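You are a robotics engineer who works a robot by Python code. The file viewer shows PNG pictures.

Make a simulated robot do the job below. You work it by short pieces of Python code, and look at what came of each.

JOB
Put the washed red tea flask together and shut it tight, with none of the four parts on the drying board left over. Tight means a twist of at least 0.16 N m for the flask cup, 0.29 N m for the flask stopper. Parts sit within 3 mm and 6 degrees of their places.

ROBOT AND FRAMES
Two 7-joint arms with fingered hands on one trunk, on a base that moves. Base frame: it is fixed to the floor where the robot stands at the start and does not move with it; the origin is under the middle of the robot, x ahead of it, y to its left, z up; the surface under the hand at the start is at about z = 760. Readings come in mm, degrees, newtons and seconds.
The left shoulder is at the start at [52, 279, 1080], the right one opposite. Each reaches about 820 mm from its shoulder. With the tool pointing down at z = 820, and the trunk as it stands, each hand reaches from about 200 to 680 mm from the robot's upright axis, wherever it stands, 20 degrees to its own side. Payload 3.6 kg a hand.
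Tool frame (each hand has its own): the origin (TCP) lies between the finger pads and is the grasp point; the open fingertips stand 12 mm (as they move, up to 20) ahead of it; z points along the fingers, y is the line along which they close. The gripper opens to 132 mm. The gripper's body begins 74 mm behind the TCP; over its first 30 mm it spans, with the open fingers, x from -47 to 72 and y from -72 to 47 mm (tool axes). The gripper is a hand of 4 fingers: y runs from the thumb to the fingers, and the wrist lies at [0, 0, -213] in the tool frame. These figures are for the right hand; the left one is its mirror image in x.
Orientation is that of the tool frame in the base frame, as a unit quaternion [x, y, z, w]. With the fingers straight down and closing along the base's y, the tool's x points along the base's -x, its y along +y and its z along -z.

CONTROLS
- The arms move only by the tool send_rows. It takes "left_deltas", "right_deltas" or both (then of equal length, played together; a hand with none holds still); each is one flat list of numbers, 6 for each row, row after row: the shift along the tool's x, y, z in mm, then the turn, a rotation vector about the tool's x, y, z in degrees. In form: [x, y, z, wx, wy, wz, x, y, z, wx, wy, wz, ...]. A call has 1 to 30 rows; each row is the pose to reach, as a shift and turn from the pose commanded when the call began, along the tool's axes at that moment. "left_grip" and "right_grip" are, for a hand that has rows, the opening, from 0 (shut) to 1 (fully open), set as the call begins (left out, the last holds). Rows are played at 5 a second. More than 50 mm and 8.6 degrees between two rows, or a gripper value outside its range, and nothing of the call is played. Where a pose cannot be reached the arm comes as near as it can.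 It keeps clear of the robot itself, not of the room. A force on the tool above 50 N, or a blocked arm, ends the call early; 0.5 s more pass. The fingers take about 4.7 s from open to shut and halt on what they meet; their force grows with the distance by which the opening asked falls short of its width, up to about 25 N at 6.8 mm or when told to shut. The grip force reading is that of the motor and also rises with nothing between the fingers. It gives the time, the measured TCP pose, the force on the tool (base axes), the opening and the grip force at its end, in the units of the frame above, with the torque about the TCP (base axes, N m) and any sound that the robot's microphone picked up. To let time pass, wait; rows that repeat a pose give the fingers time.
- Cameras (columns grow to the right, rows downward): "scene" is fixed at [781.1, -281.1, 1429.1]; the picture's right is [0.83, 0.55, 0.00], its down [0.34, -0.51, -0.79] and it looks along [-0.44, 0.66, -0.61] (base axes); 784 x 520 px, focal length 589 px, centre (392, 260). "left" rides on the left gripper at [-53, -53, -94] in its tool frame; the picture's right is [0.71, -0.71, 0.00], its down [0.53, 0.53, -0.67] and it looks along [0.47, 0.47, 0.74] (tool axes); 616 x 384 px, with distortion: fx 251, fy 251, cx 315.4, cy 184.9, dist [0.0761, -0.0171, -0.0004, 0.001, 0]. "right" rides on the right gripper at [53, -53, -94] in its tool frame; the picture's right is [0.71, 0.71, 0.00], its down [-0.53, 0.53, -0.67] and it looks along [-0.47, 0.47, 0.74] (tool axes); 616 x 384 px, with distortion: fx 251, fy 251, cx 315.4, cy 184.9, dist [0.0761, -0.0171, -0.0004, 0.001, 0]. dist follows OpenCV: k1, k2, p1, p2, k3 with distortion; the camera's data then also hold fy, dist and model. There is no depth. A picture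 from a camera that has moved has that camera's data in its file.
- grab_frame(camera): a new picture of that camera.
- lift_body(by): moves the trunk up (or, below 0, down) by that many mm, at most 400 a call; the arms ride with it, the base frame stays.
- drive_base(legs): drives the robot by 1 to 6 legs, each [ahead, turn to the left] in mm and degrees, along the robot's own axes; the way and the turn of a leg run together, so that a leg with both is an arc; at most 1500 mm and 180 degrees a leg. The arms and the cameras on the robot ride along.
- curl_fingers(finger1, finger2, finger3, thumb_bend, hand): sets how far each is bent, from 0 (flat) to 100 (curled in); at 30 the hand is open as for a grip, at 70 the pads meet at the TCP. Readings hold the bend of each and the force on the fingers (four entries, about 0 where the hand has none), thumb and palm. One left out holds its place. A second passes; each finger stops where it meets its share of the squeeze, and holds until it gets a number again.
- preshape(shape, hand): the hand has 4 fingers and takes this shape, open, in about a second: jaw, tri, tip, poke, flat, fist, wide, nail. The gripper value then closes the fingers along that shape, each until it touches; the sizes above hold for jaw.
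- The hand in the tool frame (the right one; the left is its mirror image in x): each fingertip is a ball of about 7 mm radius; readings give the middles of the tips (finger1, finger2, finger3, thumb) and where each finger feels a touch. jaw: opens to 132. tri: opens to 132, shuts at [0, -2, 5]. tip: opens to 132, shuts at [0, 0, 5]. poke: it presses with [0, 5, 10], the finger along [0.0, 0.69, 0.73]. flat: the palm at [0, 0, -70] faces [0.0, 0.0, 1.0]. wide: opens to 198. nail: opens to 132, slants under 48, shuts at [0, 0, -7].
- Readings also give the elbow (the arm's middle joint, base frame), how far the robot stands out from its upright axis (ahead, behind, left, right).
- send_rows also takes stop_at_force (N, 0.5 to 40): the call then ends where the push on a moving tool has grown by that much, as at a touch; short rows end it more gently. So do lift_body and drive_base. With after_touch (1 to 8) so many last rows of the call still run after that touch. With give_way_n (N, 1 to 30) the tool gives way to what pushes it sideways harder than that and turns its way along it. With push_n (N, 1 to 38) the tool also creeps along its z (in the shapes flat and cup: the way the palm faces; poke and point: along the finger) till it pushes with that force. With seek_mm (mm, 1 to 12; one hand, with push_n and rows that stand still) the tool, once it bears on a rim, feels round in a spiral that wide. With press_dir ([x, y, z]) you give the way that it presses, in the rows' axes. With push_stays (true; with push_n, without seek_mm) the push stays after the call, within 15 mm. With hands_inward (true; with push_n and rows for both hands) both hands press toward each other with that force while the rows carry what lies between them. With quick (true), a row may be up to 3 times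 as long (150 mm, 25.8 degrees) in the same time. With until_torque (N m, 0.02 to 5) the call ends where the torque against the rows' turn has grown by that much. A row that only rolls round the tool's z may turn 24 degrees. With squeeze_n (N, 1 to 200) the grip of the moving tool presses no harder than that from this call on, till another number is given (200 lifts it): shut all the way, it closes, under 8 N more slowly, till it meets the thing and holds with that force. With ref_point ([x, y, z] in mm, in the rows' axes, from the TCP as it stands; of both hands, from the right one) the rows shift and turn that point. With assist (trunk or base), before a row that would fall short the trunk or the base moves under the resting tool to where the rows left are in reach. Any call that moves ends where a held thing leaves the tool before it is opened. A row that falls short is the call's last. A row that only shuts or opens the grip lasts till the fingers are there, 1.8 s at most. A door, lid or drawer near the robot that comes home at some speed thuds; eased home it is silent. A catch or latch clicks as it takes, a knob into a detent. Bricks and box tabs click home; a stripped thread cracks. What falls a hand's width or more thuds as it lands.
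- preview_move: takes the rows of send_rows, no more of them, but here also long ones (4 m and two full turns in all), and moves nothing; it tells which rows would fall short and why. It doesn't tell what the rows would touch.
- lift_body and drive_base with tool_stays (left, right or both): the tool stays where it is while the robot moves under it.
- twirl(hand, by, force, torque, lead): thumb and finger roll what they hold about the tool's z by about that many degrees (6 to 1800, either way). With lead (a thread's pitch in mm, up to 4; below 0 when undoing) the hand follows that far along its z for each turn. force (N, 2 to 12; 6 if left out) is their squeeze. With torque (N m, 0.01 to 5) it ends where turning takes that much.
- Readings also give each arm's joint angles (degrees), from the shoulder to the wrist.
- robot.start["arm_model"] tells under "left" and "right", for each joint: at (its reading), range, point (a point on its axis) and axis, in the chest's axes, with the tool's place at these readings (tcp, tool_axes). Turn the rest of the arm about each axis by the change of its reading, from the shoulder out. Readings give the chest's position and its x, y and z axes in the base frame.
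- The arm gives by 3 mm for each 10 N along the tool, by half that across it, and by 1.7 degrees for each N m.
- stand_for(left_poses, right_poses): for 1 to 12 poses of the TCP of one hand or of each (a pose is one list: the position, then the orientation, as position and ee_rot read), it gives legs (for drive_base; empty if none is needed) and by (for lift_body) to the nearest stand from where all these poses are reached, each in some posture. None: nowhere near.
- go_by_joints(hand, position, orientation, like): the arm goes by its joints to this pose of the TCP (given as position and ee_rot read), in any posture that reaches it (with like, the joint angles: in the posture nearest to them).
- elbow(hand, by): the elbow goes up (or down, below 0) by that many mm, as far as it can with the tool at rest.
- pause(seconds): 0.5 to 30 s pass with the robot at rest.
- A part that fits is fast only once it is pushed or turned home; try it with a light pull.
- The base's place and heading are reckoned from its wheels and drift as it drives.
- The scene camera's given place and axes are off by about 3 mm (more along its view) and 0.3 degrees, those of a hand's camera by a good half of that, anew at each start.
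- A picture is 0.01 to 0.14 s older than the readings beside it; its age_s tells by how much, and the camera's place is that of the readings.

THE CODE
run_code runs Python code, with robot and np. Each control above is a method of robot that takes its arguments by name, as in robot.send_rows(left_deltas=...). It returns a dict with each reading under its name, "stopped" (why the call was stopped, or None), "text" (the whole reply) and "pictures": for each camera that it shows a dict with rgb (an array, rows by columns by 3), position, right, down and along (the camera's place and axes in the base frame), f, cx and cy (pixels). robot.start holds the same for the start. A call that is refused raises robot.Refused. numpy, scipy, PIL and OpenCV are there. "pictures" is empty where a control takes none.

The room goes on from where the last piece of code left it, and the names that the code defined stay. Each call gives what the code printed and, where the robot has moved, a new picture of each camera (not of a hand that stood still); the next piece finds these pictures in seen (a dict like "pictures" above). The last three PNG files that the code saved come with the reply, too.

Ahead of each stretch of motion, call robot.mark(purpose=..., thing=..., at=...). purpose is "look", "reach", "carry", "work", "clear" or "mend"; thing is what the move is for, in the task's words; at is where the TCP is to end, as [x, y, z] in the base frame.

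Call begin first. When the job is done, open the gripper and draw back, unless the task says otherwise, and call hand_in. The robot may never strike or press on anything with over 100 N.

Request:
begin()

```text
The code runs in /workdir/runs/start0.
clock: 0.0
left_position: [305.8, 373.0, 1072.5]
left_ee_rot: [0.0, 1.0, 0.0, -0.001]
left_force: [-0.8, 0.1, 0.4]
left_torque: [-0.01, 0.01, -0.02]
left_opening: 131.7
left_grip_force: 0.1
left_shape: jaw
left_bend: [30.0, 30.0, 30.0, 30.0]
left_finger forces: [0.1, 0.1, 0.1, 0.0, 0.0, 0.1]
left_fingertips: [[-73.0, -0.1, 5.7], [0.4, 72.6, 4.2], [72.9, 0.1, 5.4], [0.3, -72.8, 5.3]]
left_joint angles: [62.3, 93.3, -17.3, 122.6, -58.7, 115.2, -33.8]
left_elbow: [143.0, 572.7, 1149.7]
right_position: [350.9, 48.0, 1170.9]
right_ee_rot: [0.0, 1.0, 0.001, 0.0]
right_force: [0.2, -0.2, -0.7]
right_torque: [0.01, 0.0, -0.03]
right_opening: 131.9
right_grip_force: 0.1
right_shape: jaw
right_bend: [30.0, 30.0, 30.0, 30.0]
right_finger forces: [0.0, 0.1, 0.0, 0.1, 0.0, 0.0]
right_fingertips: [[72.7, 0.5, 5.1], [0.0, 72.6, 5.0], [-72.3, -0.5, 5.4], [0.5, -72.9, 5.4]]
right_joint angles: [122.2, 19.0, -52.5, 70.7, 112.2, -115.2, -1.3]
right_elbow: [317.7, -209.0, 1250.9]
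trunk travel left (down, up): [-348.0, 328.0]
robot x, y, heading: [-1.9, -0.2, -0.1]
stands out: [431.0, 250.0, 637.0, 345.0]
chest position: [14.5, 0.1, 1070.1]
chest axes: [[0.9979, 0.0, -0.0646], [0.0, 1.0, -0.0001], [0.0646, 0.0001, 0.9979]]
at 0 s; pictures: scene, right, left
```

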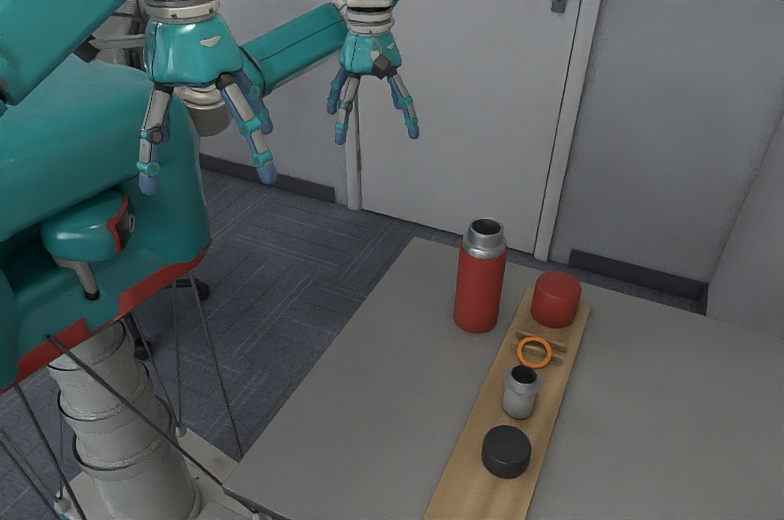

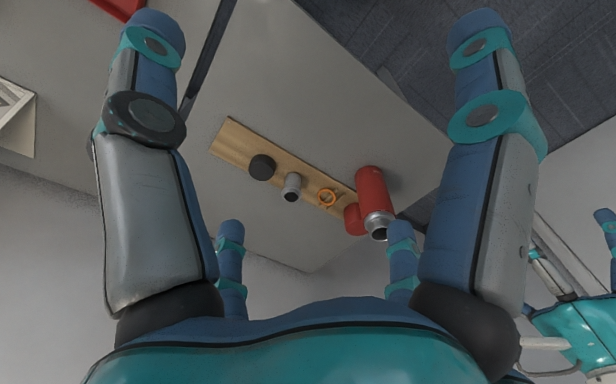

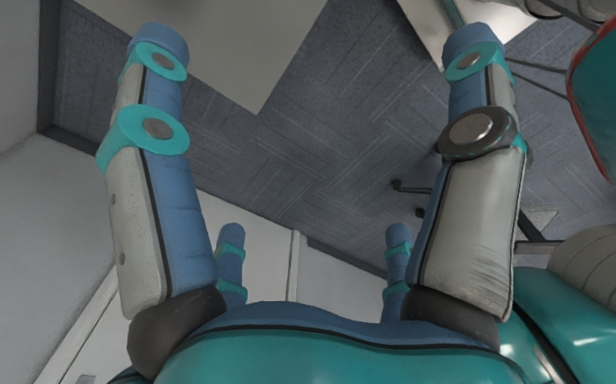

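```python
import numpy as np, cv2
from PIL import Image
print(robot.start.keys())
P=robot.start['pictures']
for k,v in P.items():
    print(k,{a:b for a,b in v.items() if a!='rgb'})
print(robot.start['arm_model'])
def crop(p,box,s,name):
    im=Image.fromarray(p['rgb'] if isinstance(p,dict) else p).crop(box)
    im=im.resize((im.width*s,im.height*s),Image.BICUBIC); im.save(name)
crop(P['scene'],(430,200,630,500),4,'a.png')
crop(P['right'],(200,100,420,260),5,'b.png')
```

```text
dict_keys(['stopped', 'text', 'clock', 'left_position', 'left_ee_rot', 'left_force', 'left_torque', 'left_opening', 'left_grip_force', 'left_shape', 'left_bend', 'left_finger forces', 'left_fingertips', 'left_joint angles', 'left_elbow', 'right_position', 'right_ee_rot', 'right_force', 'right_torque', 'right_opening', 'right_grip_force', 'right_shape', 'right_bend', 'right_finger forces', 'right_fingertips', 'right_joint angles', 'right_elbow', 'trunk travel left (down, up)', 'robot x, y, heading', 'stands out', 'chest position', 'chest axes', 'pictures', 'arm_model'])
scene {'position': array([ 781.1, -281.1, 1429.1]), 'right': array([0.8322, 0.5544, 0.    ]), 'down': array([ 0.3398, -0.5101, -0.7902]), 'along': array([-0.4381,  0.6576, -0.6129]), 'f': 589.4, 'cx': 392.0, 'cy': 260.0, 'age_s': 0.075}
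right {'position': array([ 296.6,   -5.3, 1263.4]), 'right': array([-0.7076,  0.7066, -0.    ]), 'down': array([0.5258, 0.5266, 0.668 ]), 'along': array([ 0.472 ,  0.4728, -0.7442]), 'f': 251.0, 'cx': 315.4, 'cy': 184.9, 'fy': 251.0, 'dist': array([ 0.0761, -0.0171, -0.0004,  0.001 ,  0.    ]), 'model': 'radial', 'age_s': 0.014}
left {'position': array([ 358.8,  320.2, 1164.6]), 'right': array([-7.070e-01, -7.072e-01, -6.000e-04]), 'down': array([-0.5255,  0.5248,  0.6697]), 'along': array([-0.4733,  0.4739, -0.7426]), 'f': 251.0, 'cx': 315.4, 'cy': 184.9, 'fy': 251.0, 'dist': array([ 0.0761, -0.0171, -0.0004,  0.001 ,  0.    ]), 'model': 'radial', 'age_s': 0.045}
{'left': {'at': [62.31, 93.31, -17.3, 122.59, -58.69, 115.24, -33.8], 'range': [[-66.0, 170.0], [-23.0, 147.0], [-147.0, 147.0], [2.0, 144.0], [-164.0, 164.0], [-115.0, 115.0], [-172.0, 172.0]], 'point': [[19.1, 214.5, 1.5], [36.9, 279.4, 11.8], [56.7, 369.2, 28.7], [123.5, 570.9, 87.3], [183.4, 520.8, 144.3], [276.3, 373.6, 234.0], [279.8, 373.6, 179.1]], 'axis': [[0.0002, -0.9553, -0.2956], [0.464, -0.2617, 0.8463], [-0.2123, -0.9604, -0.1806], [0.6832, -0.0137, -0.7301], [-0.4743, 0.7519, -0.458], [0.8294, 0.5561, 0.054], [-0.0648, -0.0003, 0.9979]], 'slides': [False, False, False, False, False, False, False], 'tcp': [290.1, 373.6, 21.6], 'tool_axes': [[-0.9979, 0.0002, -0.0648], [0.0002, 1.0, 0.0003], [0.0648, 0.0003, -0.9979]]}, 'right': {'at': [122.21, 19.01, -52.51, 70.72, 112.24, -115.21, -1.31], 'range': [[-66.0, 170.0], [-23.0, 147.0], [-147.0, 147.0], [2.0, 144.0], [-164.0, 164.0], [-115.0, 115.0], [-172.0, 172.0]], 'point': [[19.1, -214.7, 1.4], [36.1, -273.6, 30.9], [115.2, -261.7, 79.5], [290.9, -207.3, 200.7], [316.5, -129.3, 251.7], [315.1, 47.9, 335.2], [318.6, 47.9, 280.4]], 'axis': [[-0.0002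, -0.9554, 0.2955], [0.5337, -0.25, -0.8079], [0.8453, 0.127, 0.5191], [-0.44, -0.3858, 0.8109], [-0.0071, 0.9045, 0.4265], [0.9977, -0.0223, 0.064], [0.064, 0.0001, -0.998]], 'slides': [False, False, False, False, False, False, False], 'tcp': [328.7, 47.9, 122.8], 'tool_axes': [[-0.9979, -0.0005, -0.064], [-0.0005, 1.0, 0.0001], [0.064, 0.0001, -0.998]]}}
at 0 s; pictures: a.png, b.png
```

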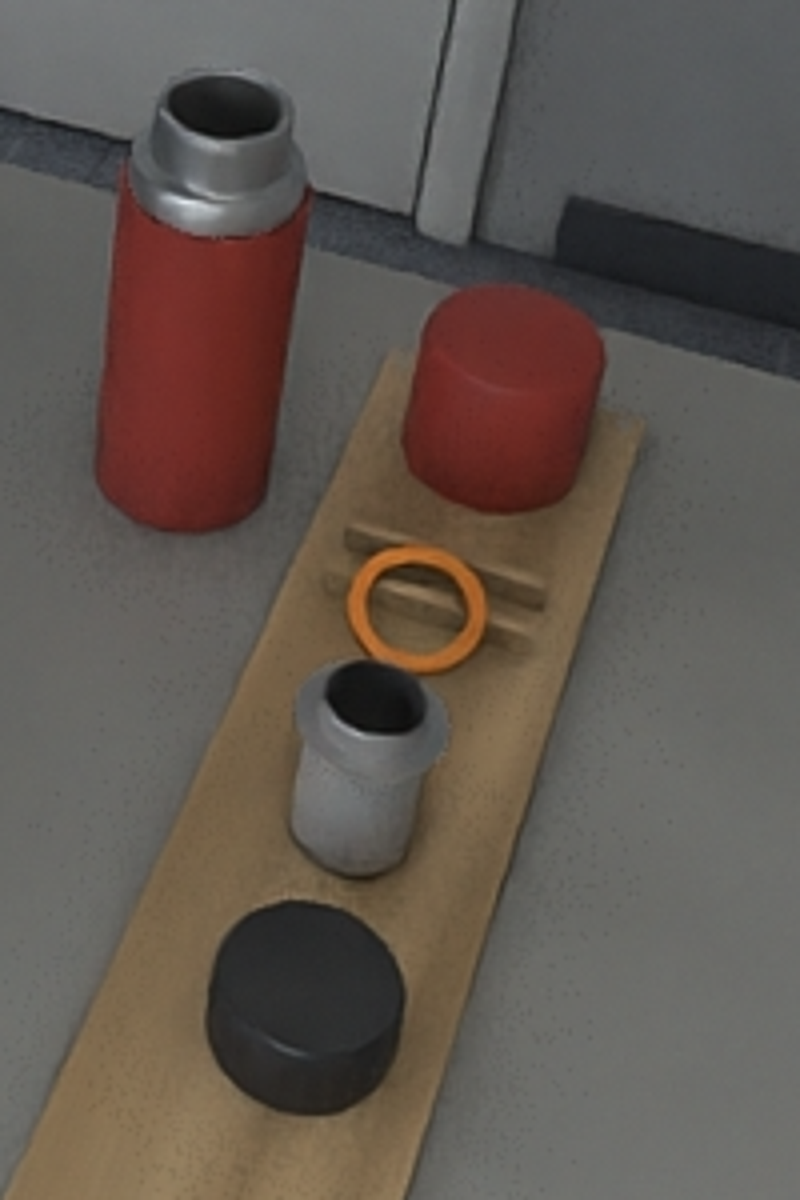

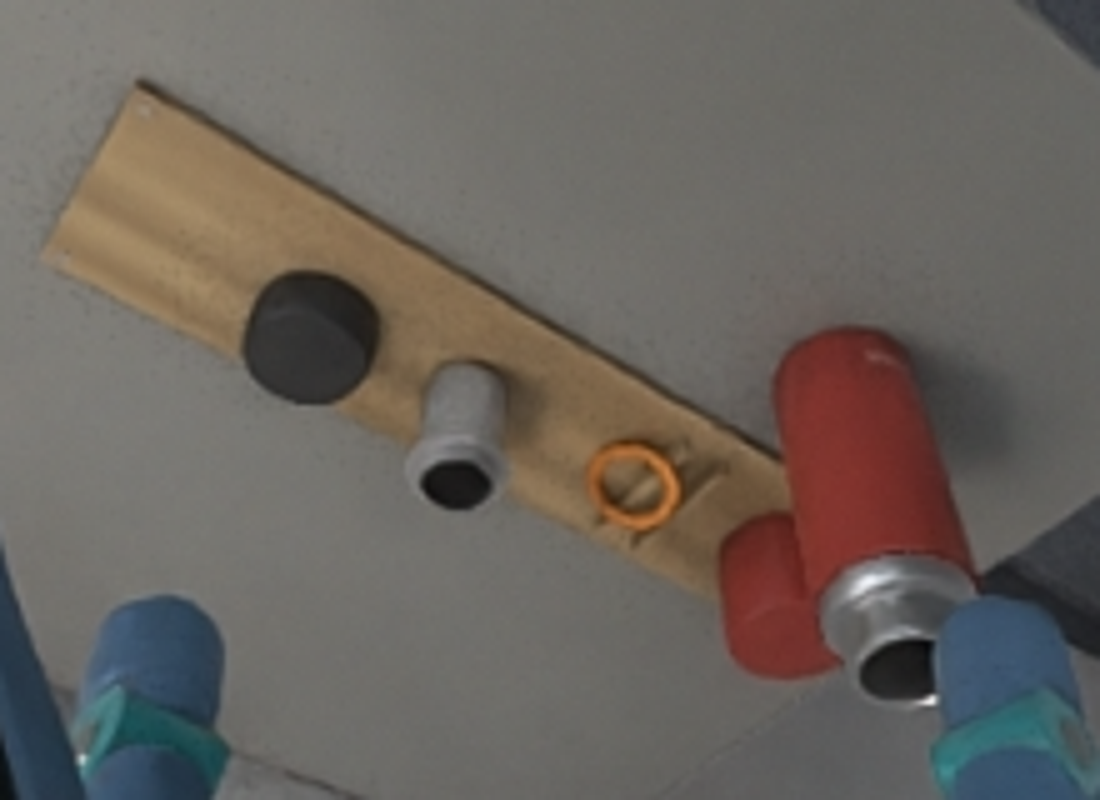

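```python
from scipy.spatial.transform import Rotation as R
from scipy.optimize import least_squares
def proj(p,X):
    X=np.atleast_2d(np.array(X,float))-p['position']
    x=X@p['right'];y=X@p['down'];z=X@p['along']
    x=x/z;y=y/z
    if 'dist' in p:
        k1,k2,p1,p2,k3=p['dist'];r2=x*x+y*y
        d=1+k1*r2+k2*r2*r2+k3*r2**3
        x,y=x*d+2*p1*x*y+p2*(r2+2*x*x),y*d+p1*(r2+2*y*y)+2*p2*x*y
    return np.stack([p['cx']+p['f']*x,p['cy']+p.get('fy',p['f'])*y],-1)
def ray(p,u,v):
    x=(u-p['cx'])/p['f'];y=(v-p['cy'])/p.get('fy',p['f'])
    if 'dist' in p:
        K=np.array([[p['f'],0,p['cx']],[0,p['fy'],p['cy']],[0,0,1.]])
        x,y=cv2.undistortPoints(np.array([[[u,v]]],float),K,np.array(p['dist'],float))[0,0]
    d=x*np.array(p['right'])+y*np.array(p['down'])+np.array(p['along'])
    return d/np.linalg.norm(d)
def onz(p,u,v,z):
    d=ray(p,u,v);return p['position']+d*(z-p['position'][2])/d[2]
def tri(*obs):
    A=np.zeros((3,3));b=np.zeros(3)
    for p,u,v in obs:
        d=ray(p,u,v);M=np.eye(3)-np.outer(d,d);A+=M;b+=M@p['position']
    X=np.linalg.solve(A,b)
    return X,[np.linalg.norm(np.cross(X-p['position'],ray(p,u,v))) for p,u,v in obs]
np.set_printoptions(precision=2,suppress=True)
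S=P['scene'];Rr=P['right']
def s(u,v):return (S,430+u/4-.5,200+v/4-.5)
def r_(u,v):return (Rr,200+u/5-.5,100+v/5-.5)
print('flask mouth',tri(s(224,105),r_(908,668)))
print('cup top',tri(s(513,338),r_(785,635)))
print('ring',tri(s(418,608),r_(634,486)))
print('strainer',tri(s(375,696),r_(456,485)))
print('stopper',tri(s(306,977),r_(308,356)))
g=robot.grab_frame(camera='scene');print(g.keys())
fr=[robot.grab_frame(camera='scene')['pictures']['scene']['rgb'].astype(float) for i in range(6)]
print(np.abs(fr[0]-fr[1]).mean())
av=np.mean(fr,0).astype(np.uint8)
crop(av,(450,205,520,275),14,'a.png')
crop(av,(490,320,580,430),10,'b.png')
```

```text
flask mouth (array([499.61, 389.48, 940.03]), [np.float64(1.1275412033877987), np.float64(1.1275412033876249)])
cup top (array([603.03, 461.03, 825.28]), [np.float64(0.06243346327325324), np.float64(0.06243346327333617)])
ring (array([616.24, 356.18, 772.96]), [np.float64(1.602925088945374), np.float64(1.6029250889454385)])
strainer (array([635.69, 250.36, 835.07]), [np.float64(0.982945466171945), np.float64(0.982945466171855)])
stopper (array([654.4 , 168.91, 792.38]), [np.float64(0.9373398851386222), np.float64(0.9373398851385062)])
dict_keys(['stopped', 'text', 'taken', 'pictures'])
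1.1395416339612767
at 0 s; pictures: a.png, b.png
```

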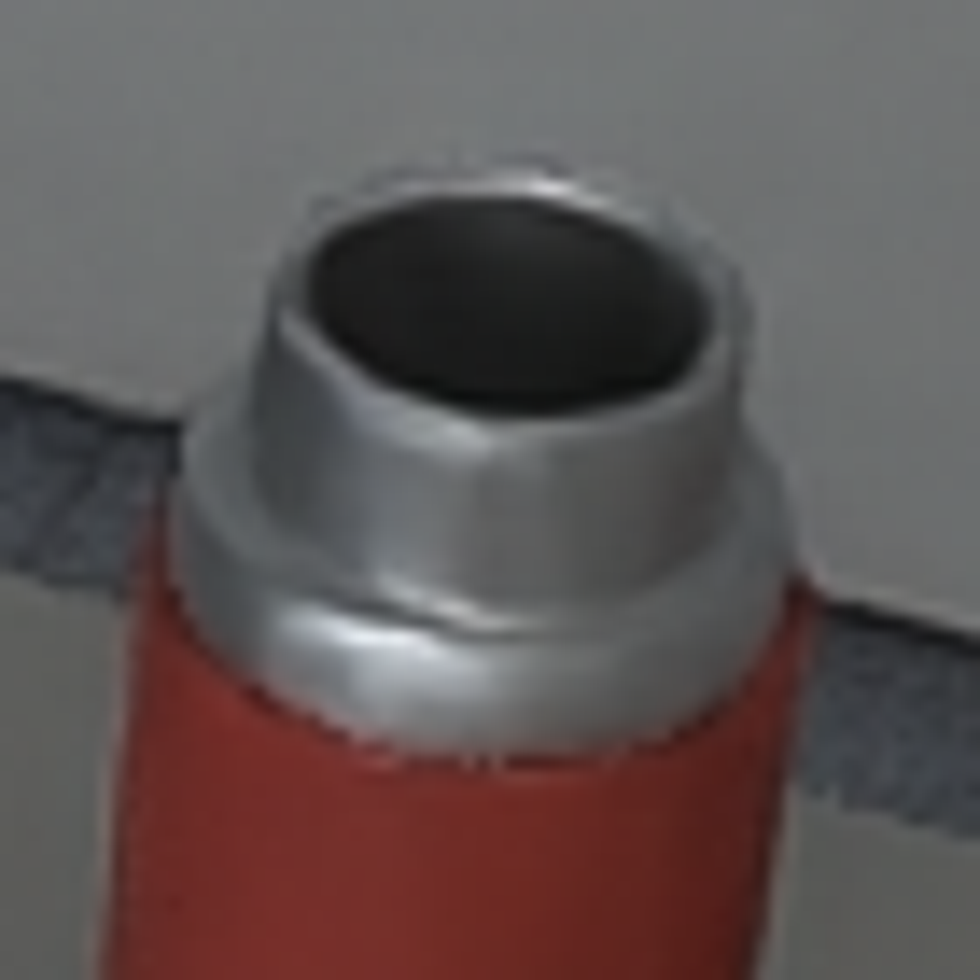

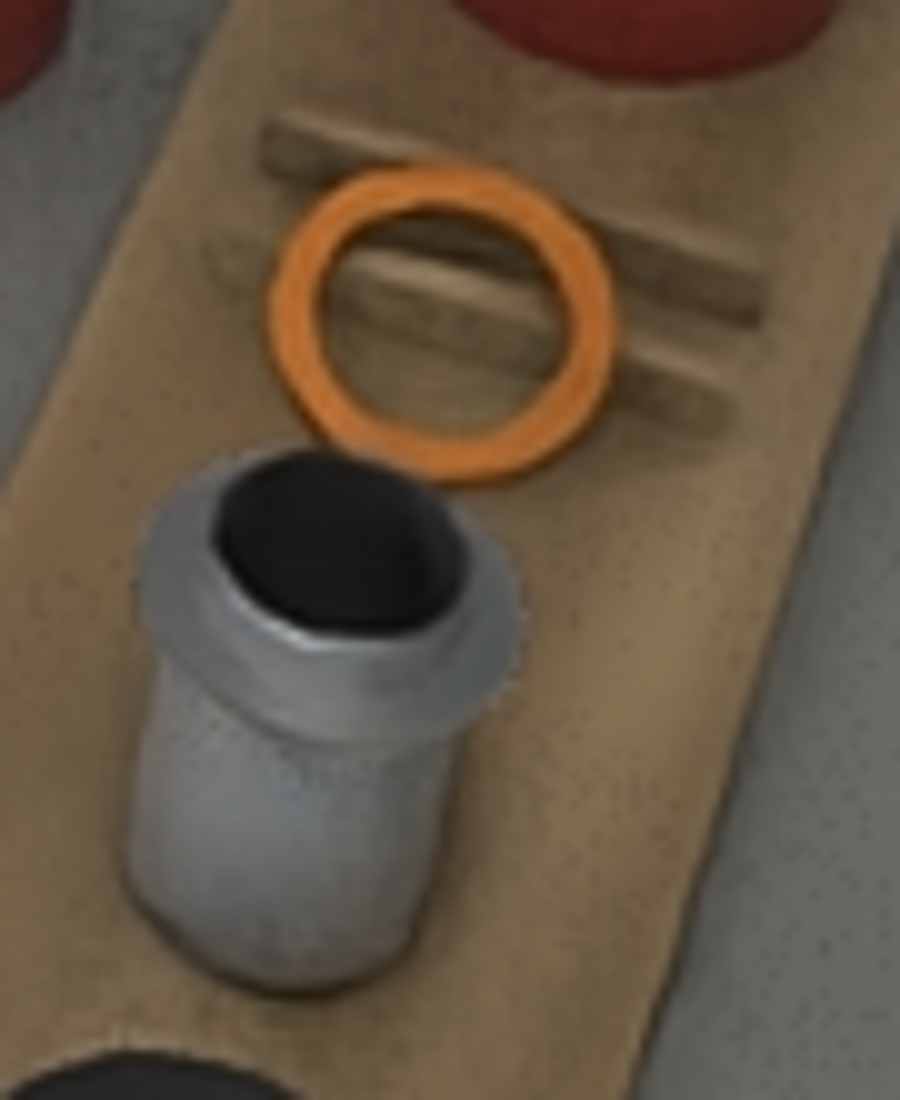

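```python
def avg(cam,n=6):
    ps=[robot.grab_frame(camera=cam)['pictures'][cam] for i in range(n)]
    p=dict(ps[-1]);p['rgb']=np.mean([q['rgb'].astype(float) for q in ps],0).round().astype(np.uint8);return p
S0=avg('scene');R0=avg('right');L0=avg('left')
def contours(p,box,fn,thr,s=8):
    im=p['rgb'][box[1]:box[3],box[0]:box[2]].astype(np.float32)
    f=cv2.resize(fn(im),None,fx=s,fy=s,interpolation=cv2.INTER_CUBIC)
    cs,h=cv2.findContours((f>thr).astype(np.uint8),cv2.RETR_LIST,cv2.CHAIN_APPROX_NONE)
    cs=sorted(cs,key=lambda c:-cv2.contourArea(c))
    return [(c[:,0,:]+.5)/s-.5+np.array(box[:2]) for c in cs]
orange=lambda im: im[...,0]-im[...,1]*0.8-im[...,2]*0.2
print(S0['rgb'][352,512:528]);print(R0['rgb'][197,313:325])
cS=contours(S0,(510,330,560,375),orange,55);cR=contours(R0,(312,183,340,210),orange,58)
for c in cS[:2]+cR[:2]: print(len(c),cv2.fitEllipse(c.astype(np.float32)))
def nrm(a,b): n=np.array([a,b,1.]);return n/np.linalg.norm(n)
def cres(p,pts,c,n,r):
    D=np.array([ray(p,*q) for q in pts]);t=((c-p['position'])@n)/(D@n)
    return np.linalg.norm(p['position']+D*t[:,None]-c,axis=1)-r
def f(x):
    n=nrm(x[3],x[4]);o=np.array([x[7],x[8],0])
    return np.concatenate([cres(S0,cS[0][::12],x[:3],n,x[5]),cres(S0,cS[1][::12],x[:3],n,x[6]),cres(R0,cR[0][::8],x[:3]+o,n,x[5]),cres(R0,cR[1][::8],x[:3]+o,n,x[6]),x[7:9]*1])
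for b in (0,-.5,-1.5):
    o=least_squares(f,[616,356,773,0,b,27,20,0,0],loss='soft_l1',f_scale=.5);print(o.x,o.cost)
crop(R0,(300,175,360,225),16,'a.png')
crop(S0,(500,320,580,380),14,'b.png')
```

```text
[[101  82  56]
 [ 99  81  56]
 [ 95  78  54]
 [ 91  70  44]
 [106  72  38]
 [156 101  54]
 [177 106  49]
 [177 102  43]
 [178 111  58]
 [128  80  39]
 [ 86  58  29]
 [ 84  64  42]
 [ 82  65  43]
 [ 84  66  44]
 [ 81  63  41]
 [ 82  63  40]]
[[118  97  69]
 [116  96  69]
 [116  94  69]
 [119  92  65]
 [122  82  49]
 [139  88  50]
 [120  71  33]
 [ 77  40  10]
 [ 84  59  36]
 [ 94  74  52]
 [100  80  58]
 [ 99  81  58]]
751 ((533.8280639648438, 351.45758056640625), (30.764509201049805, 34.674835205078125), 104.52247619628906)
567 ((533.7877807617188, 351.6554260253906), (23.404634475708008, 26.134925842285156), 107.74655151367188)
637 ((326.1758728027344, 196.7444610595703), (14.307997703552246, 17.137632369995117), 122.73616790771484)
Traceback (most recent call last):
  File "code3", line 24, in <module>
    o=least_squares(f,[616,356,773,0,b,27,20,0,0],loss='soft_l1',f_scale=.5);print(o.x,o.cost)
  File "code3", line 22, in f
    return np.concatenate([cres(S0,cS[0][::12],x[:3],n,x[5]),cres(S0,cS[1][::12],x[:3],n,x[6]),cres(R0,cR[0][::8],x[:3]+o,n,x[5]),cres(R0,cR[1][::8],x[:3]+o,n,x[6]),x[7:9]*1])
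                                                                                                                                          ~~^^^
IndexError: list index out of range
at 0 s; pictures: none, as the robot has not moved
```

```python
print(orange(R0['rgb'][197,313:340].astype(float)))
print(orange(S0['rgb'][352,512:556].astype(float)))
cS=contours(S0,(510,330,560,375),orange,52);cR=contours(R0,(312,183,340,210),orange,46)
for c in cS[:2]+cR[:2]: print(len(c),cv2.fitEllipse(c.astype(np.float32)))
for b in (0,-.5,-1.5):
    o=least_squares(f,[616,356,773,0,b,27,20,0,0],loss='soft_l1',f_scale=.5);print(o.x,o.cost)
crop(R0,(300,175,360,225),16,'a.png')
crop(S0,(500,320,580,380),14,'b.png')
```

```text
[26.6 25.4 27.  32.4 46.6 58.6 56.6 43.  29.6 24.4 24.4 22.6 23.6 25.8
 27.2 28.6 27.6 26.6 31.  46.4 67.4 73.2 58.4 36.8 24.4 22.  22.8]
[24.2 23.  21.8 26.2 40.8 64.4 82.4 86.8 77.6 56.2 33.8 24.4 21.4 22.4
 22.4 23.6 23.6 23.6 23.4 23.4 22.2 22.4 21.4 21.4 21.4 21.4 21.6 23.6
 24.8 23.8 23.8 22.8 23.6 26.8 39.8 61.  79.2 83.8 75.  55.  34.8 23.8
 22.4 21.2]
757 ((533.8336181640625, 351.457763671875), (31.041378021240234, 34.91735076904297), 104.51708221435547)
560 ((533.7775268554688, 351.6455993652344), (23.15367317199707, 25.880342483520508), 107.74461364746094)
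418 ((326.1476135253906, 196.7095184326172), (16.587160110473633, 19.585960388183594), 124.65260314941406)
272 ((325.92230224609375, 196.94033813476562), (10.606821060180664, 12.92182731628418), 112.59053802490234)
[616.38 351.24 775.74  -0.01  -0.45  25.75  18.31  -0.08   4.65] 41.37300498120011
[616.38 351.24 775.74  -0.01  -0.45  25.75  18.31  -0.08   4.65] 41.37300498121729
[616.38 351.24 775.74  -0.01  -0.45  25.75  18.31  -0.08   4.65] 41.37300498161638
at 0 s; pictures: a.png, b.png
```

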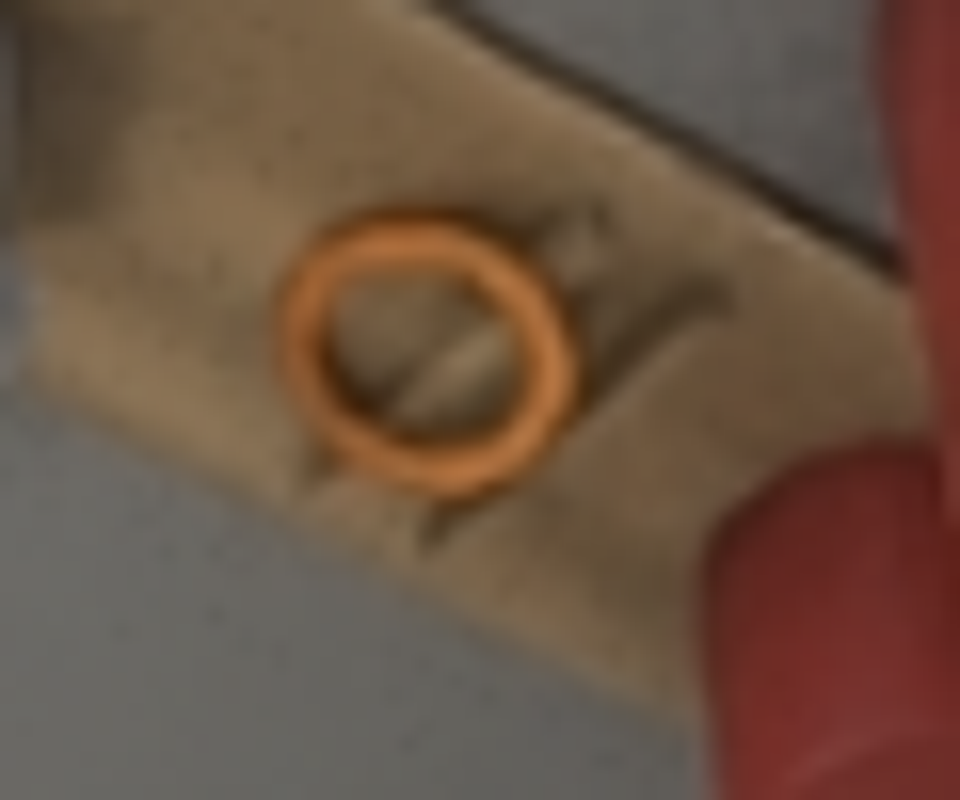

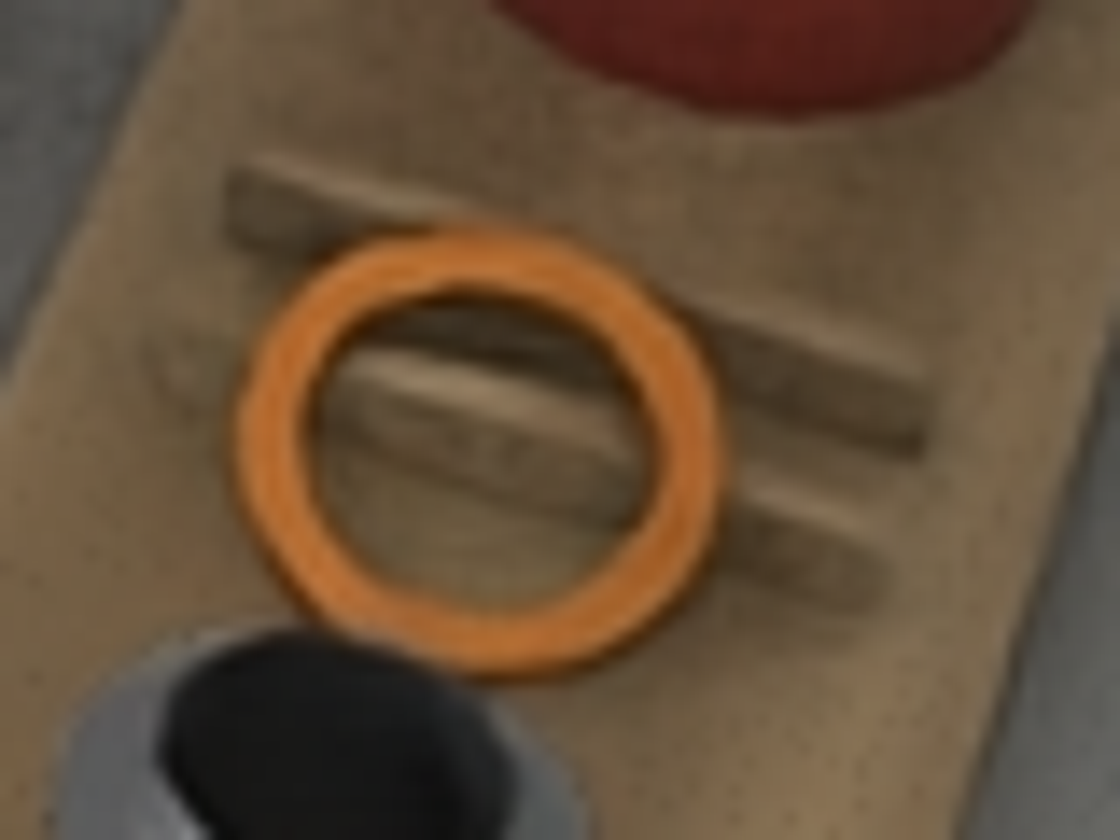

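```python
def circ(c,r,n=(0,0,1),k=120):
    n=np.array(n,float);n/=np.linalg.norm(n);a=np.cross(n,[0,1,0.1]);a/=np.linalg.norm(a);b=np.cross(n,a)
    t=np.linspace(0,2*np.pi,k)[:,None];return np.array(c,float)+r*(np.cos(t)*a+np.sin(t)*b)
def over(p,box,s,curves,name,gain=1.0):
    im=np.clip(p['rgb'][box[1]:box[3],box[0]:box[2]].astype(float)*gain,0,255).astype(np.uint8)
    im=cv2.resize(im,None,fx=s,fy=s,interpolation=cv2.INTER_CUBIC)
    for c in curves:
        q=(proj(p,c)-np.array(box[:2])+.5)*s-.5
        for x,y in q: 
            if np.isfinite(x) and abs(x)<1e4 and abs(y)<1e4: cv2.circle(im,(int(round(x)),int(round(y))),1,(0,255,0),-1)
    Image.fromarray(im).save(name)
dark=lambda im:-im.mean(-1)
up=np.array([0,0,1.])
def fitz(p,pts,z,c0,r0):
    o=least_squares(lambda x:cres(p,pts,np.array([x[0],x[1],z]),up,x[2]),[*c0,r0],loss='soft_l1',f_scale=.5);return o.x,np.std(o.fun)
mS=contours(S0,(468,215,505,238),dark,-65)[0]
print('mouth',fitz(S0,mS[::5],940,(500,389),20))
sS=contours(S0,(508,362,540,386),lambda im:-im.max(-1),-65)[0]
print('str',fitz(S0,sS[::5],835,(635,250),20))
sR=contours(R0,(281,189,302,204),dark,-60)[0]
print('strR',fitz(R0,sR[::5],835,(635,250),20))
def P14(l,o=(450,205),s=14):return [(o[0]+(u+.5)/s-.5,o[1]+(v+.5)/s-.5) for u,v in l]
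print('neck out',fitz(S0,P14([(275,300),(320,375),(400,425),(500,440),(620,430),(700,390),(745,320),(690,225),(530,172),(400,180),(320,220)]),940,(500,389),20))
print('base',fitz(S0,P14([(97,470),(115,505),(150,526),(190,532),(230,524),(262,498)],(430,200),4),760,(500,389),30))
print('flange',fitz(S0,P14([(140,570),(155,640),(230,715),(330,745),(420,742),(490,700),(523,620),(500,540),(165,500),(210,465)],(490,320),10),825,(635,250),25))
print('str base',fitz(S0,P14([(128,880),(170,945),(230,985),(300,997),(370,980),(420,920)],(490,320),10),765,(635,250),25))
print('stop top',fitz(S0,P14([(210,965),(225,925),(260,905),(305,900),(360,918),(392,950),(403,995),(385,1030),(345,1053),(295,1053),(250,1035),(218,1000)],(430,200),4),793,(654,169),30))
print('stop base',fitz(S0,P14([(208,1030),(225,1075),(265,1104),(310,1113),(360,1102),(392,1068)],(430,200),4),765,(654,169),30))
print('cup top',fitz(S0,P14([(423,325),(450,295),(500,283),(560,295),(595,322),(606,350),(580,382),(520,392),(470,380),(435,355)],(430,200),4),825,(603,461),36))
print('cup base',fitz(S0,P14([(402,440),(420,478),(460,504),(505,512),(550,503),(578,478)],(430,200),4),765,(603,461),36))
```

```text
mouth (array([501.08, 386.25,  20.3 ]), np.float64(0.5675972282845653))
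str (array([636.39, 248.72,  16.34]), np.float64(0.6268747156645501))
strR (array([636.19, 252.16,  16.22]), np.float64(0.4139470699822144))
neck out (array([500.94, 386.96,  24.7 ]), np.float64(0.6724730193451461))
base (array([502.12, 383.33,  34.48]), np.float64(0.23220018583010704))
flange (array([636.27, 248.68,  25.58]), np.float64(0.4122316781751586))
str base (array([636.15, 249.88,  20.33]), np.float64(0.14376429206817576))
stop top (array([654.09, 168.01,  29.46]), np.float64(0.6341508522757525))
stop base (array([655.82, 167.85,  30.02]), np.float64(0.46762947232407087))
cup top (array([603.13, 462.59,  35.02]), np.float64(0.9752681475126773))
cup base (array([604.4 , 460.49,  35.8 ]), np.float64(0.34780091536721924))
at 0 s; pictures: none, as the robot has not moved
```

```python
for uv in [(415,237),(222,487),(290,519),(783,333),(320,360)]: print(uv,onz(S0,*uv,758))
print(onz(L0,257,114,758),onz(L0,328,0,758),onz(L0,70,0,758))
for uv in [(185,432),(237,461),(48,497)]: print('base',uv,onz(S0,*uv,300),onz(S0,*uv,200))
print([ (z,onz(L0,440,68,z)) for z in (200,300)], tri((S0,185,428),(L0,440,70)))
def ortho(p,z,xr=(-300,1300),yr=(-800,900),st=2):
    xs=np.arange(xr[1],xr[0],-st);ys=np.arange(yr[1],yr[0],-st)
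    X,Y=np.meshgrid(xs,ys,indexing='ij');Q=np.stack([X,Y,np.full(X.shape,z)],-1).reshape(-1,3)
    uv=proj(p,Q);d=(Q-p['position']);zz=d@p['along']/np.linalg.norm(d,axis=1);uv[zz<0.5]=-10
    uv=uv.reshape(*X.shape,2).astype(np.float32)
    im=cv2.remap(p['rgb'],uv[...,0],uv[...,1],cv2.INTER_CUBIC)
    return im
ims=[ortho(p,758,st=3) for p in (S0,R0,L0)]
for im in ims:
    for x in range(-200,1300,200):
        for y in range(-800,900,200):
            cv2.circle(im,(int((900-y)/3),int((1300-x)/3)),2 if (x or y) else 5,(255,255,0),-1)
Image.fromarray(np.hstack(ims)).save('a.png')
Image.fromarray(cv2.resize(S0['rgb'],None,fx=2,fy=2,interpolation=cv2.INTER_CUBIC)).save('b.png')
```

```text
(415, 237) [298.14 524.98 758.  ]
(222, 487) [380.69 -60.7  758.  ]
(290, 519) [478.59 -45.2  758.  ]
(783, 333) [928.45 627.4  758.  ]
(320, 360) [347.96 171.11 758.  ]
[287.42 534.55 758.  ] [314.34 342.38 758.  ] [539.91 577.09 758.  ]
base (185, 432) [-63.83 139.26 300.  ] [-138.67  176.49  200.  ]
base (237, 461) [ 88.74 151.21 300.  ] [ 27.42 189.5  200.  ]
base (48, 497) [-173.94 -124.69  300.  ] [-258.52 -110.84  200.  ]
[(200, array([-172.85,  224.98,  200.  ])), (300, array([-117.73,  234.85,  300.  ]))] (array([-228.12,  220.75,  102.14]), [np.float64(5.298202487441437), np.float64(5.298202487441344)])
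at 0 s; pictures: a.png, b.png
```

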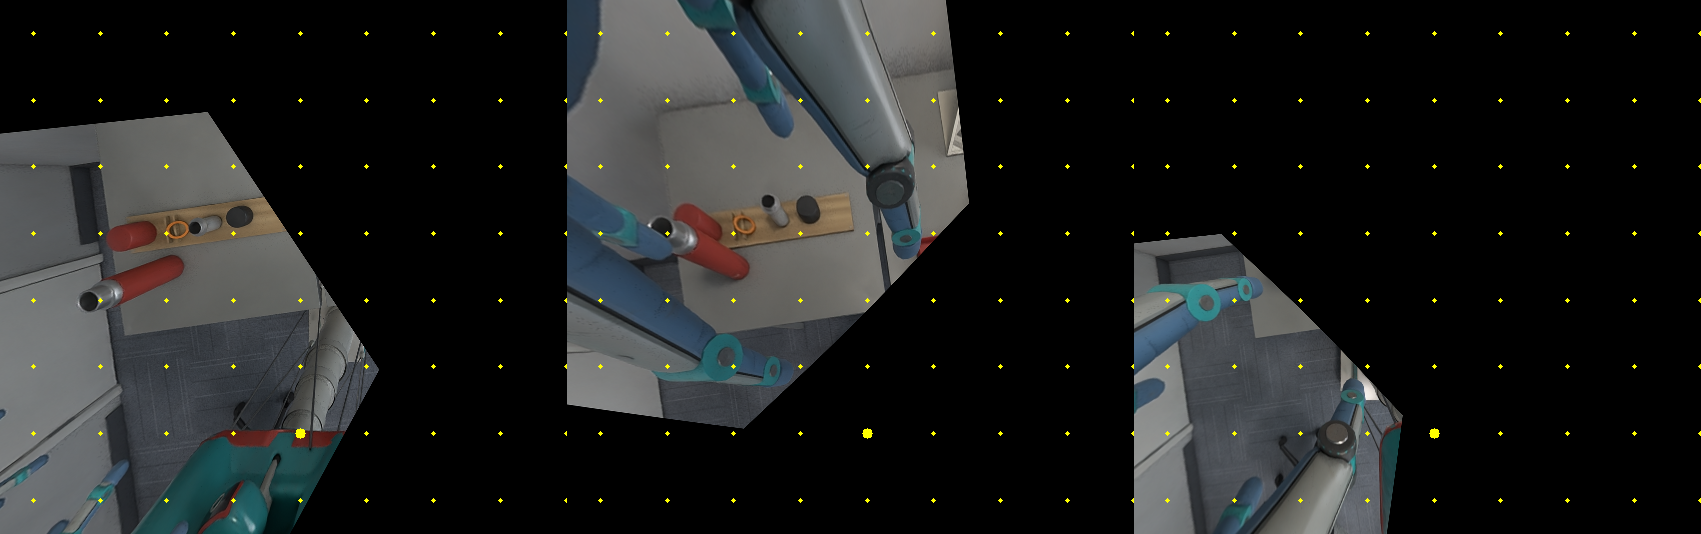

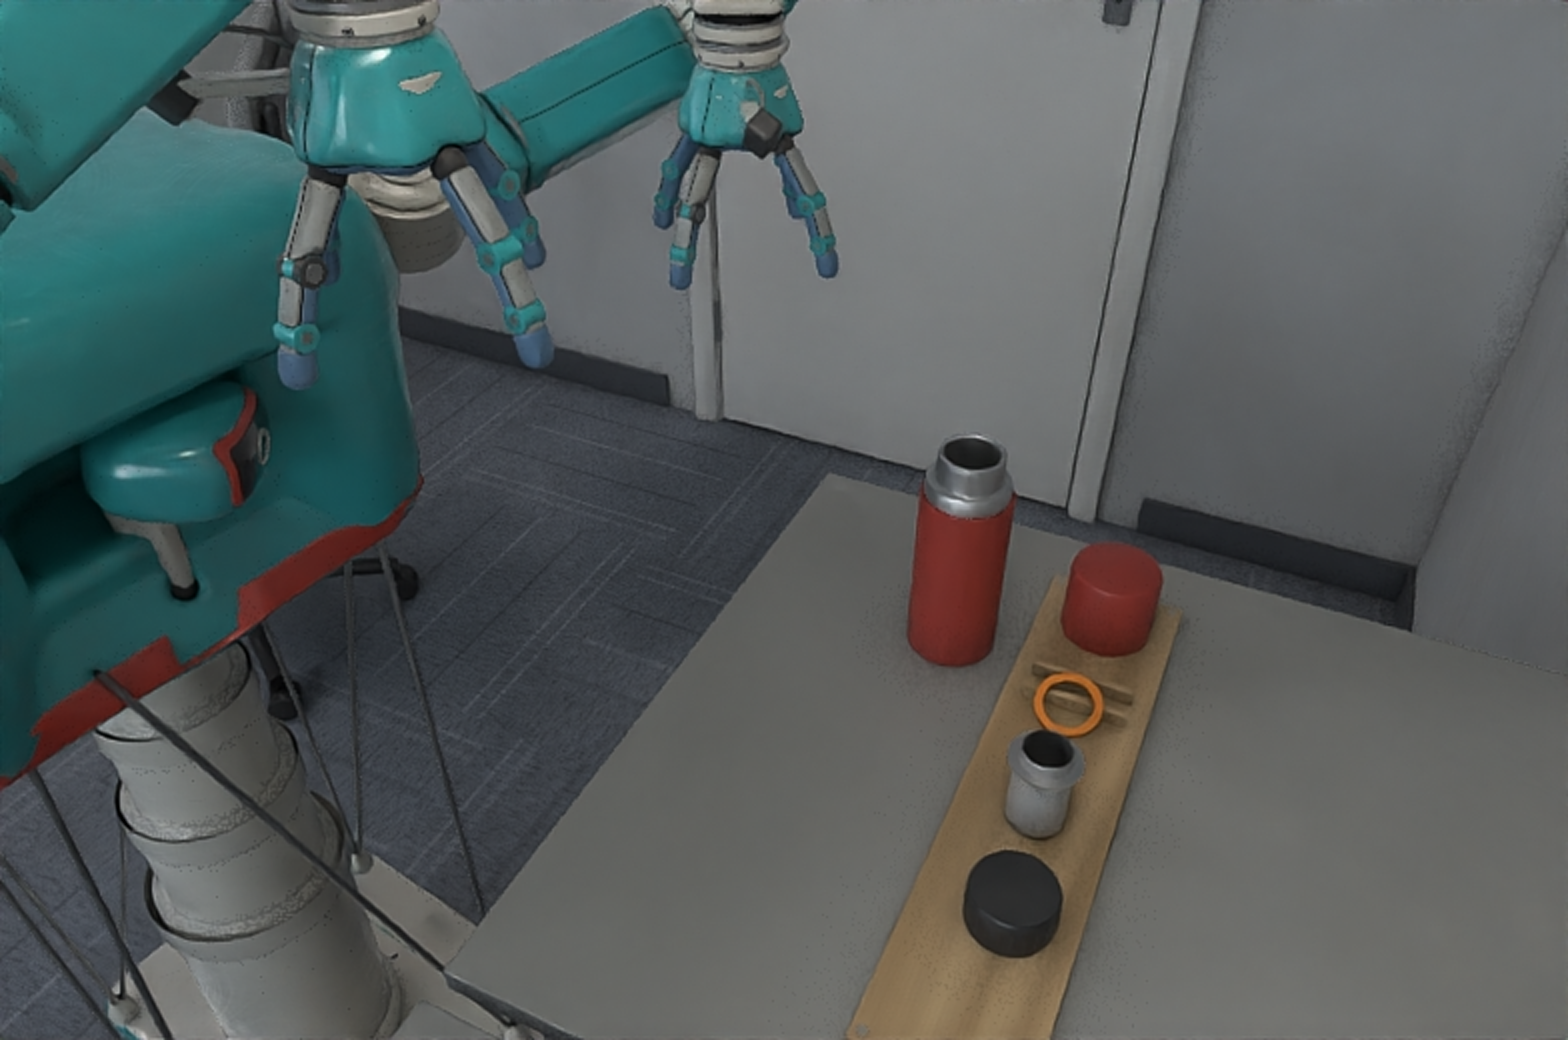

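```python
def Rz(a):return R.from_euler('z',a,degrees=True)
D0=R.from_quat([0,1,0,0])
def down(A):return Rz(A-225)*D0      # right hand, camera at azimuth A
def side(az,pitch=10,roll=0):        # left hand, camera on top
    z=np.array([np.cos(np.radians(az))*np.cos(np.radians(pitch)),np.sin(np.radians(az))*np.cos(np.radians(pitch)),-np.sin(np.radians(pitch))])
    u=up-z*z[2];u/=np.linalg.norm(u);w=np.cross(z,u)
    ut=np.array([-1,-1,0])/2**.5;wt=np.cross([0,0,1],ut)
    return R.from_matrix(np.stack([u,w,z],1)@np.stack([ut,wt,[0,0,1]],1).T)*Rz(roll)
def pose(p,r):return [float(x) for x in list(p)+list(r.as_quat())]
RP=[((636,250,830),down(290)),((501,387,1030),down(290)),((501,387,945),down(290)),((616,353,780),down(325)),((654,168,785),down(350)),((603,461,810),down(340)),((501,387,950),down(200))]
LP=[((501,387,835),side(-15))]
print(robot.stand_for(left_poses=[pose(*a) for a in LP],right_poses=[pose(*a) for a in RP]))
for uv in [(203,295),(143,355)]: print('chair',onz(S0,*uv,10))
print('wall',onz(S0,355,210,0),onz(S0,541,260,0))
AM=robot.start['arm_model']
def fk(h,q):
    m=AM[h];Rm=np.eye(3);t=np.zeros(3);pts=[]
    for i in range(7):
        p=np.array(m['point'][i]);pts.append(Rm@p+t)
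        Ri=R.from_rotvec(np.array(m['axis'][i])*np.radians(q[i]-m['at'][i])).as_matrix()
        t=t+Rm@(p-Ri@p);Rm=Rm@Ri
    return Rm@np.array(m['tcp'])+t,Rm@np.array(m['tool_axes']).T,np.array(pts)
def ik(h,p,r,cp,cR,q0):
    pl=cR.T@(np.array(p)-cp);rl=cR.T@r.as_matrix();rg=np.array(AM[h]['range'])
    def f(q):
        a,b,_=fk(h,q);return np.r_[a-pl,300*R.from_matrix(b@rl.T).as_rotvec(),0.01*(q-q0),0.3*((q-rg.mean(1))/(np.ptp(rg,axis=1)/2))**3]
    o=least_squares(f,np.clip(q0,rg[:,0]+.1,rg[:,1]-.1),bounds=(rg[:,0],rg[:,1]));return o.x,np.linalg.norm(o.fun[:6]),cR@fk(h,o.x)[2][3]+cp
cp0=np.array(robot.start['chest position']);cR0=np.array(robot.start['chest axes']).T
for st in [(70,200,35,0),(100,170,50,0),(100,170,50,60),(110,190,45,60)]:
    cp=Rz(st[2]).apply(cp0)+[st[0],st[1],st[3]];cR_=Rz(st[2]).as_matrix()@cR0
    print(st);q=np.array(AM['right']['at'])
    for a in RP:
        q,e,el=ik('right',*a,cp,cR_,q);print(' R',q.round(),round(e,1),el.round())
    for az in (-25,-5):
      for roll in (0,-90,90):
        q,e,el=ik('left',(501,387,835),side(az,10,roll),cp,cR_,np.array(AM['left']['at']));print(' L',az,roll,q.round(),round(e,1),el.round(), round(np.degrees(((Rz(st[2])*D0).inv()*side(az,10,roll)).magnitude())))
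```

```text
{'stopped': None, 'text': 'legs: [[0.0, 80.5], [456.2, 0.0], [0.0, -65.5]]\nby: 0.0', 'legs': [[0.0, 80.5], [456.2, 0.0], [0.0, -65.5]], 'by': 0.0, 'pictures': {}}
chair [-691.67  685.72   10.  ]
chair [-627.72  372.92   10.  ]
wall [-578.1 1462.7    0. ] [ 250.12 1579.02    0.  ]
(70, 200, 35, 0)
 R [ 75.  62. -71.  97.  88. -83. -69.] 0.0 [ 585.  -33. 1076.]
 R [ 104.   42.  -68.   89.  106. -100.  -49.] 0.0 [ 554.  108. 1185.]
 R [ 98.  42. -74.  95. 101. -91. -47.] 0.0 [ 565.  105. 1148.]
 R [  82.   43.  -83.   80.   89.  -76. -102.] 0.0 [ 578.   74. 1062.]
 R [  74.   74.  -83.  102.   90.  -70. -136.] 0.0 [ 572.  -92. 1094.]
 R [  89.   22.  -82.   51.   94.  -81. -124.] 0.0 [ 530.  185. 1067.]
 R [115.  43. -98.  95. 116. -75.  38.] 0.0 [ 537.  107. 1227.]
 L -25 0 [  26.    9.  -40.  103. -144.   32.  -57.] 0.0 [ 43. 550. 790.] 81
 L -25 -90 [ 57.  30. -77. 104. -21. -25. -53.] 0.0 [108. 677. 917.] 105
 L -25 90 [  38.   21.  -55.  104. -164.   24. -110.] 0.0 [ 65. 624. 837.] 124
 L -5 0 [   0.  -23.  -26.  105. -164.   37.  -82.] 11.1 [ 20. 347. 787.] 80
 L -5 -90 [ 41.  17. -65. 107. -24. -48. -71.] 0.0 [ 85. 604. 834.] 118
 L -5 90 [   0.  -23.  -26.  105. -164.   37. -172.] 11.1 [ 20. 347. 787.] 111
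(100, 170, 50, 0)
 R [ 70.  83. -74. 117.  90. -76. -55.] 0.0 [ 653.  -31. 1111.]
 R [104.  58. -70. 105. 111. -97. -34.] 0.0 [ 626.  130. 1198.]
 R [ 97.  57. -76. 111. 103. -88. -32.] 0.0 [ 636.  131. 1162.]
 R [ 78.  62. -86. 101.  88. -72. -85.] 0.0 [ 657.   82. 1085.]
 R [  70.   95.  -89.  121.   87.  -62. -123.] 0.0 [ 633.  -86. 1134.]
 R [  87.   45.  -86.   79.   95.  -76. -105.] 0.0 [ 625.  180. 1089.]
 R [114.  58. -97. 110. 113. -74.  54.] 0.0 [ 612.  128. 1230.]
 L -25 0 [  37.    8.  -49.   93. -123.   28.  -69.] 0.0 [ 31. 527. 819.] 85
 L -25 -90 [ 65.  22. -83.  94. -30. -12. -40.] 0.0 [ 72. 624. 939.] 97
 L -25 90 [  52.   18.  -67.   94. -144.   13. -120.] 0.0 [ 46. 593. 877.] 135
 L -5 0 [  14.  -12.  -39.   99. -164.   36.  -63.] 0.0 [ 20. 376. 778.] 81
 L -5 -90 [ 52.  14. -74. 101. -19. -38. -65.] 0.0 [ 59. 577. 871.] 108
 L -5 90 [  14.  -12.  -39.   99. -164.   36. -153.] 0.0 [ 20. 377. 778.] 121
(100, 170, 50, 60)
 R [ 66.  79. -79. 114.  84. -70. -54.] 0.0 [ 657.  -20. 1146.]
 R [ 98.  57. -73. 109. 105. -91. -32.] 0.0 [ 635.  131. 1229.]
 R [ 90.  55. -79. 112.  96. -83. -30.] 0.0 [ 641.  136. 1189.]
 R [ 73.  58. -88.  96.  84. -66. -85.] 0.0 [ 654.   92. 1113.]
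 R [  65.   89.  -93.  117.   80.  -55. -120.] 0.0 [ 644.  -67. 1166.]
 R [  81.   41.  -87.   75.   91.  -71. -106.] 0.0 [ 619.  187. 1114.]
 R [102.  56. -92. 112. 102. -74.  58.] 0.0 [ 629.  139. 1238.]
 L -25 0 [  35.    8.  -53.   84. -108.   20.  -87.] 0.0 [ 25. 520. 873.] 85
 L -25 -90 [ 54.  17. -78.  85. -46.  -4. -36.] 0.0 [ 56. 592. 943.] 97
 L -25 90 [  50.   16.  -72.   85. -143.    4. -124.] 0.0 [ 46. 579. 924.] 135
 L -5 0 [  14.   -9.  -42.   91. -160.   25.  -64.] 0.0 [  6. 389. 833.] 81
 L -5 -90 [ 42.  11. -72.  92. -29. -29. -64.] 0.0 [ 39. 543. 892.] 108
 L -5 90 [  16.   -6.  -44.   91. -164.   24. -147.] 0.0 [  5. 404. 833.] 121
(110, 190, 45, 60)
 R [ 67.  74. -78. 114.  83. -72. -55.] 0.0 [ 653.  -24. 1135.]
 R [ 98.  52. -72. 109. 105. -92. -32.] 0.0 [ 632.  130. 1227.]
 R [ 91.  50. -78. 111.  95. -84. -31.] 0.0 [ 639.  134. 1186.]
 R [ 75.  54. -89.  96.  83. -67. -86.] 0.0 [ 651.   90. 1108.]
 R [  67.   85.  -93.  116.   80.  -57. -121.] 0.0 [ 640.  -72. 1159.]
 R [  82.   36.  -87.   74.   90.  -72. -106.] 0.0 [ 616.  186. 1111.]
 R [104.  52. -93. 111. 103. -73.  57.] 0.0 [ 625.  138. 1241.]
 L -25 0 [  27.   10.  -49.   93. -125.   22.  -76.] 0.0 [ 28. 531. 852.] 83
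 L -25 -90 [ 51.  22. -79.  94. -36. -12. -47.] 0.0 [ 74. 629. 937.] 100
 L -25 90 [  39.   18.  -64.   93. -152.   11. -124.] 0.0 [ 46. 591. 890.] 131
 L -5 0 [   5.  -10.  -39.   97. -164.   27.  -68.] 0.0 [  7. 382. 827.] 80
 L -5 -90 [ 36.  13. -70.  98. -31. -34. -69.] 0.0 [ 48. 561. 873.] 111
 L -5 90 [   5.  -10.  -39.   97. -164.   27. -158.] 0.0 [  7. 383. 827.] 118
at 0 s; pictures: scene
```

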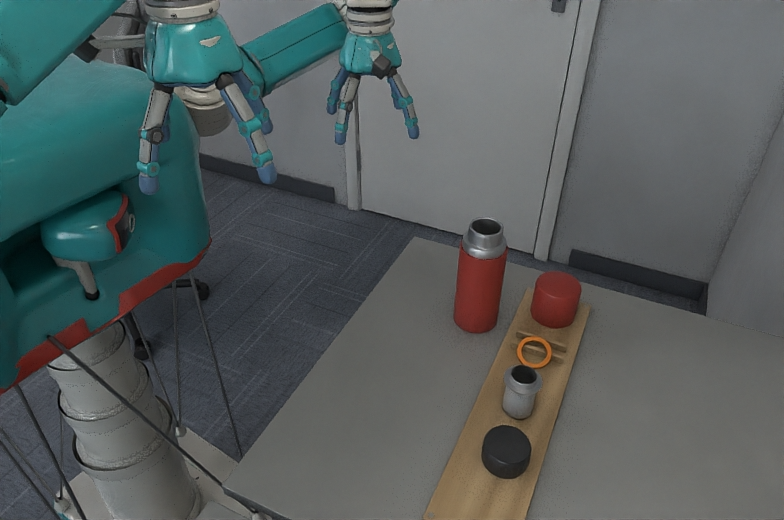

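```python
def seg(a,b,k=60):return np.linspace(np.array(a,float),np.array(b,float),k)
def sq(hx,hy,z):
    c=[(hx,hy,z),(-hx,hy,z),(-hx,-hy,z),(hx,-hy,z)];return [seg(c[i],c[(i+1)%4]) for i in range(4)]
over(S0,(0,220,320,520),4,sq(250,230,100)+[seg((0,0,0),(0,0,900))],'a.png',1.4)
over(L0,(380,0,616,200),5,sq(250,230,100)+[seg((0,0,0),(0,0,900))],'b.png',1.2)
over(R0,(200,0,616,200),3,sq(250,230,100)+[seg((0,0,0),(0,0,900))],'c.png',1.6)
for z in (100,200,300,600,758,850,900): print(z,onz(S0,241,457,z),onz(S0,191,273,z),onz(S0,211,243,z))
```

```text
100 [-33.82 241.85 100.  ] [-725.28  683.12  100.  ] [-803.31  849.69  100.  ]
200 [ 27.49 202.5  200.  ] [-611.94  610.58  200.  ] [-684.1   764.61  200.  ]
300 [ 88.81 163.16 300.  ] [-498.61  538.03  300.  ] [-564.89  679.53  300.  ]
600 [272.75  45.12 600.  ] [-158.59  320.39  600.  ] [-207.26  424.29  600.  ]
758 [369.62 -17.05 758.  ] [ 20.48 205.76 758.  ] [-18.91 289.87 758.  ]
850 [426.03 -53.25 850.  ] [124.76 139.02 850.  ] [ 90.76 211.6  850.  ]
900 [456.69 -72.92 900.  ] [181.43 102.75 900.  ] [150.36 169.06 900.  ]
at 0 s; pictures: a.png, b.png, c.png
```

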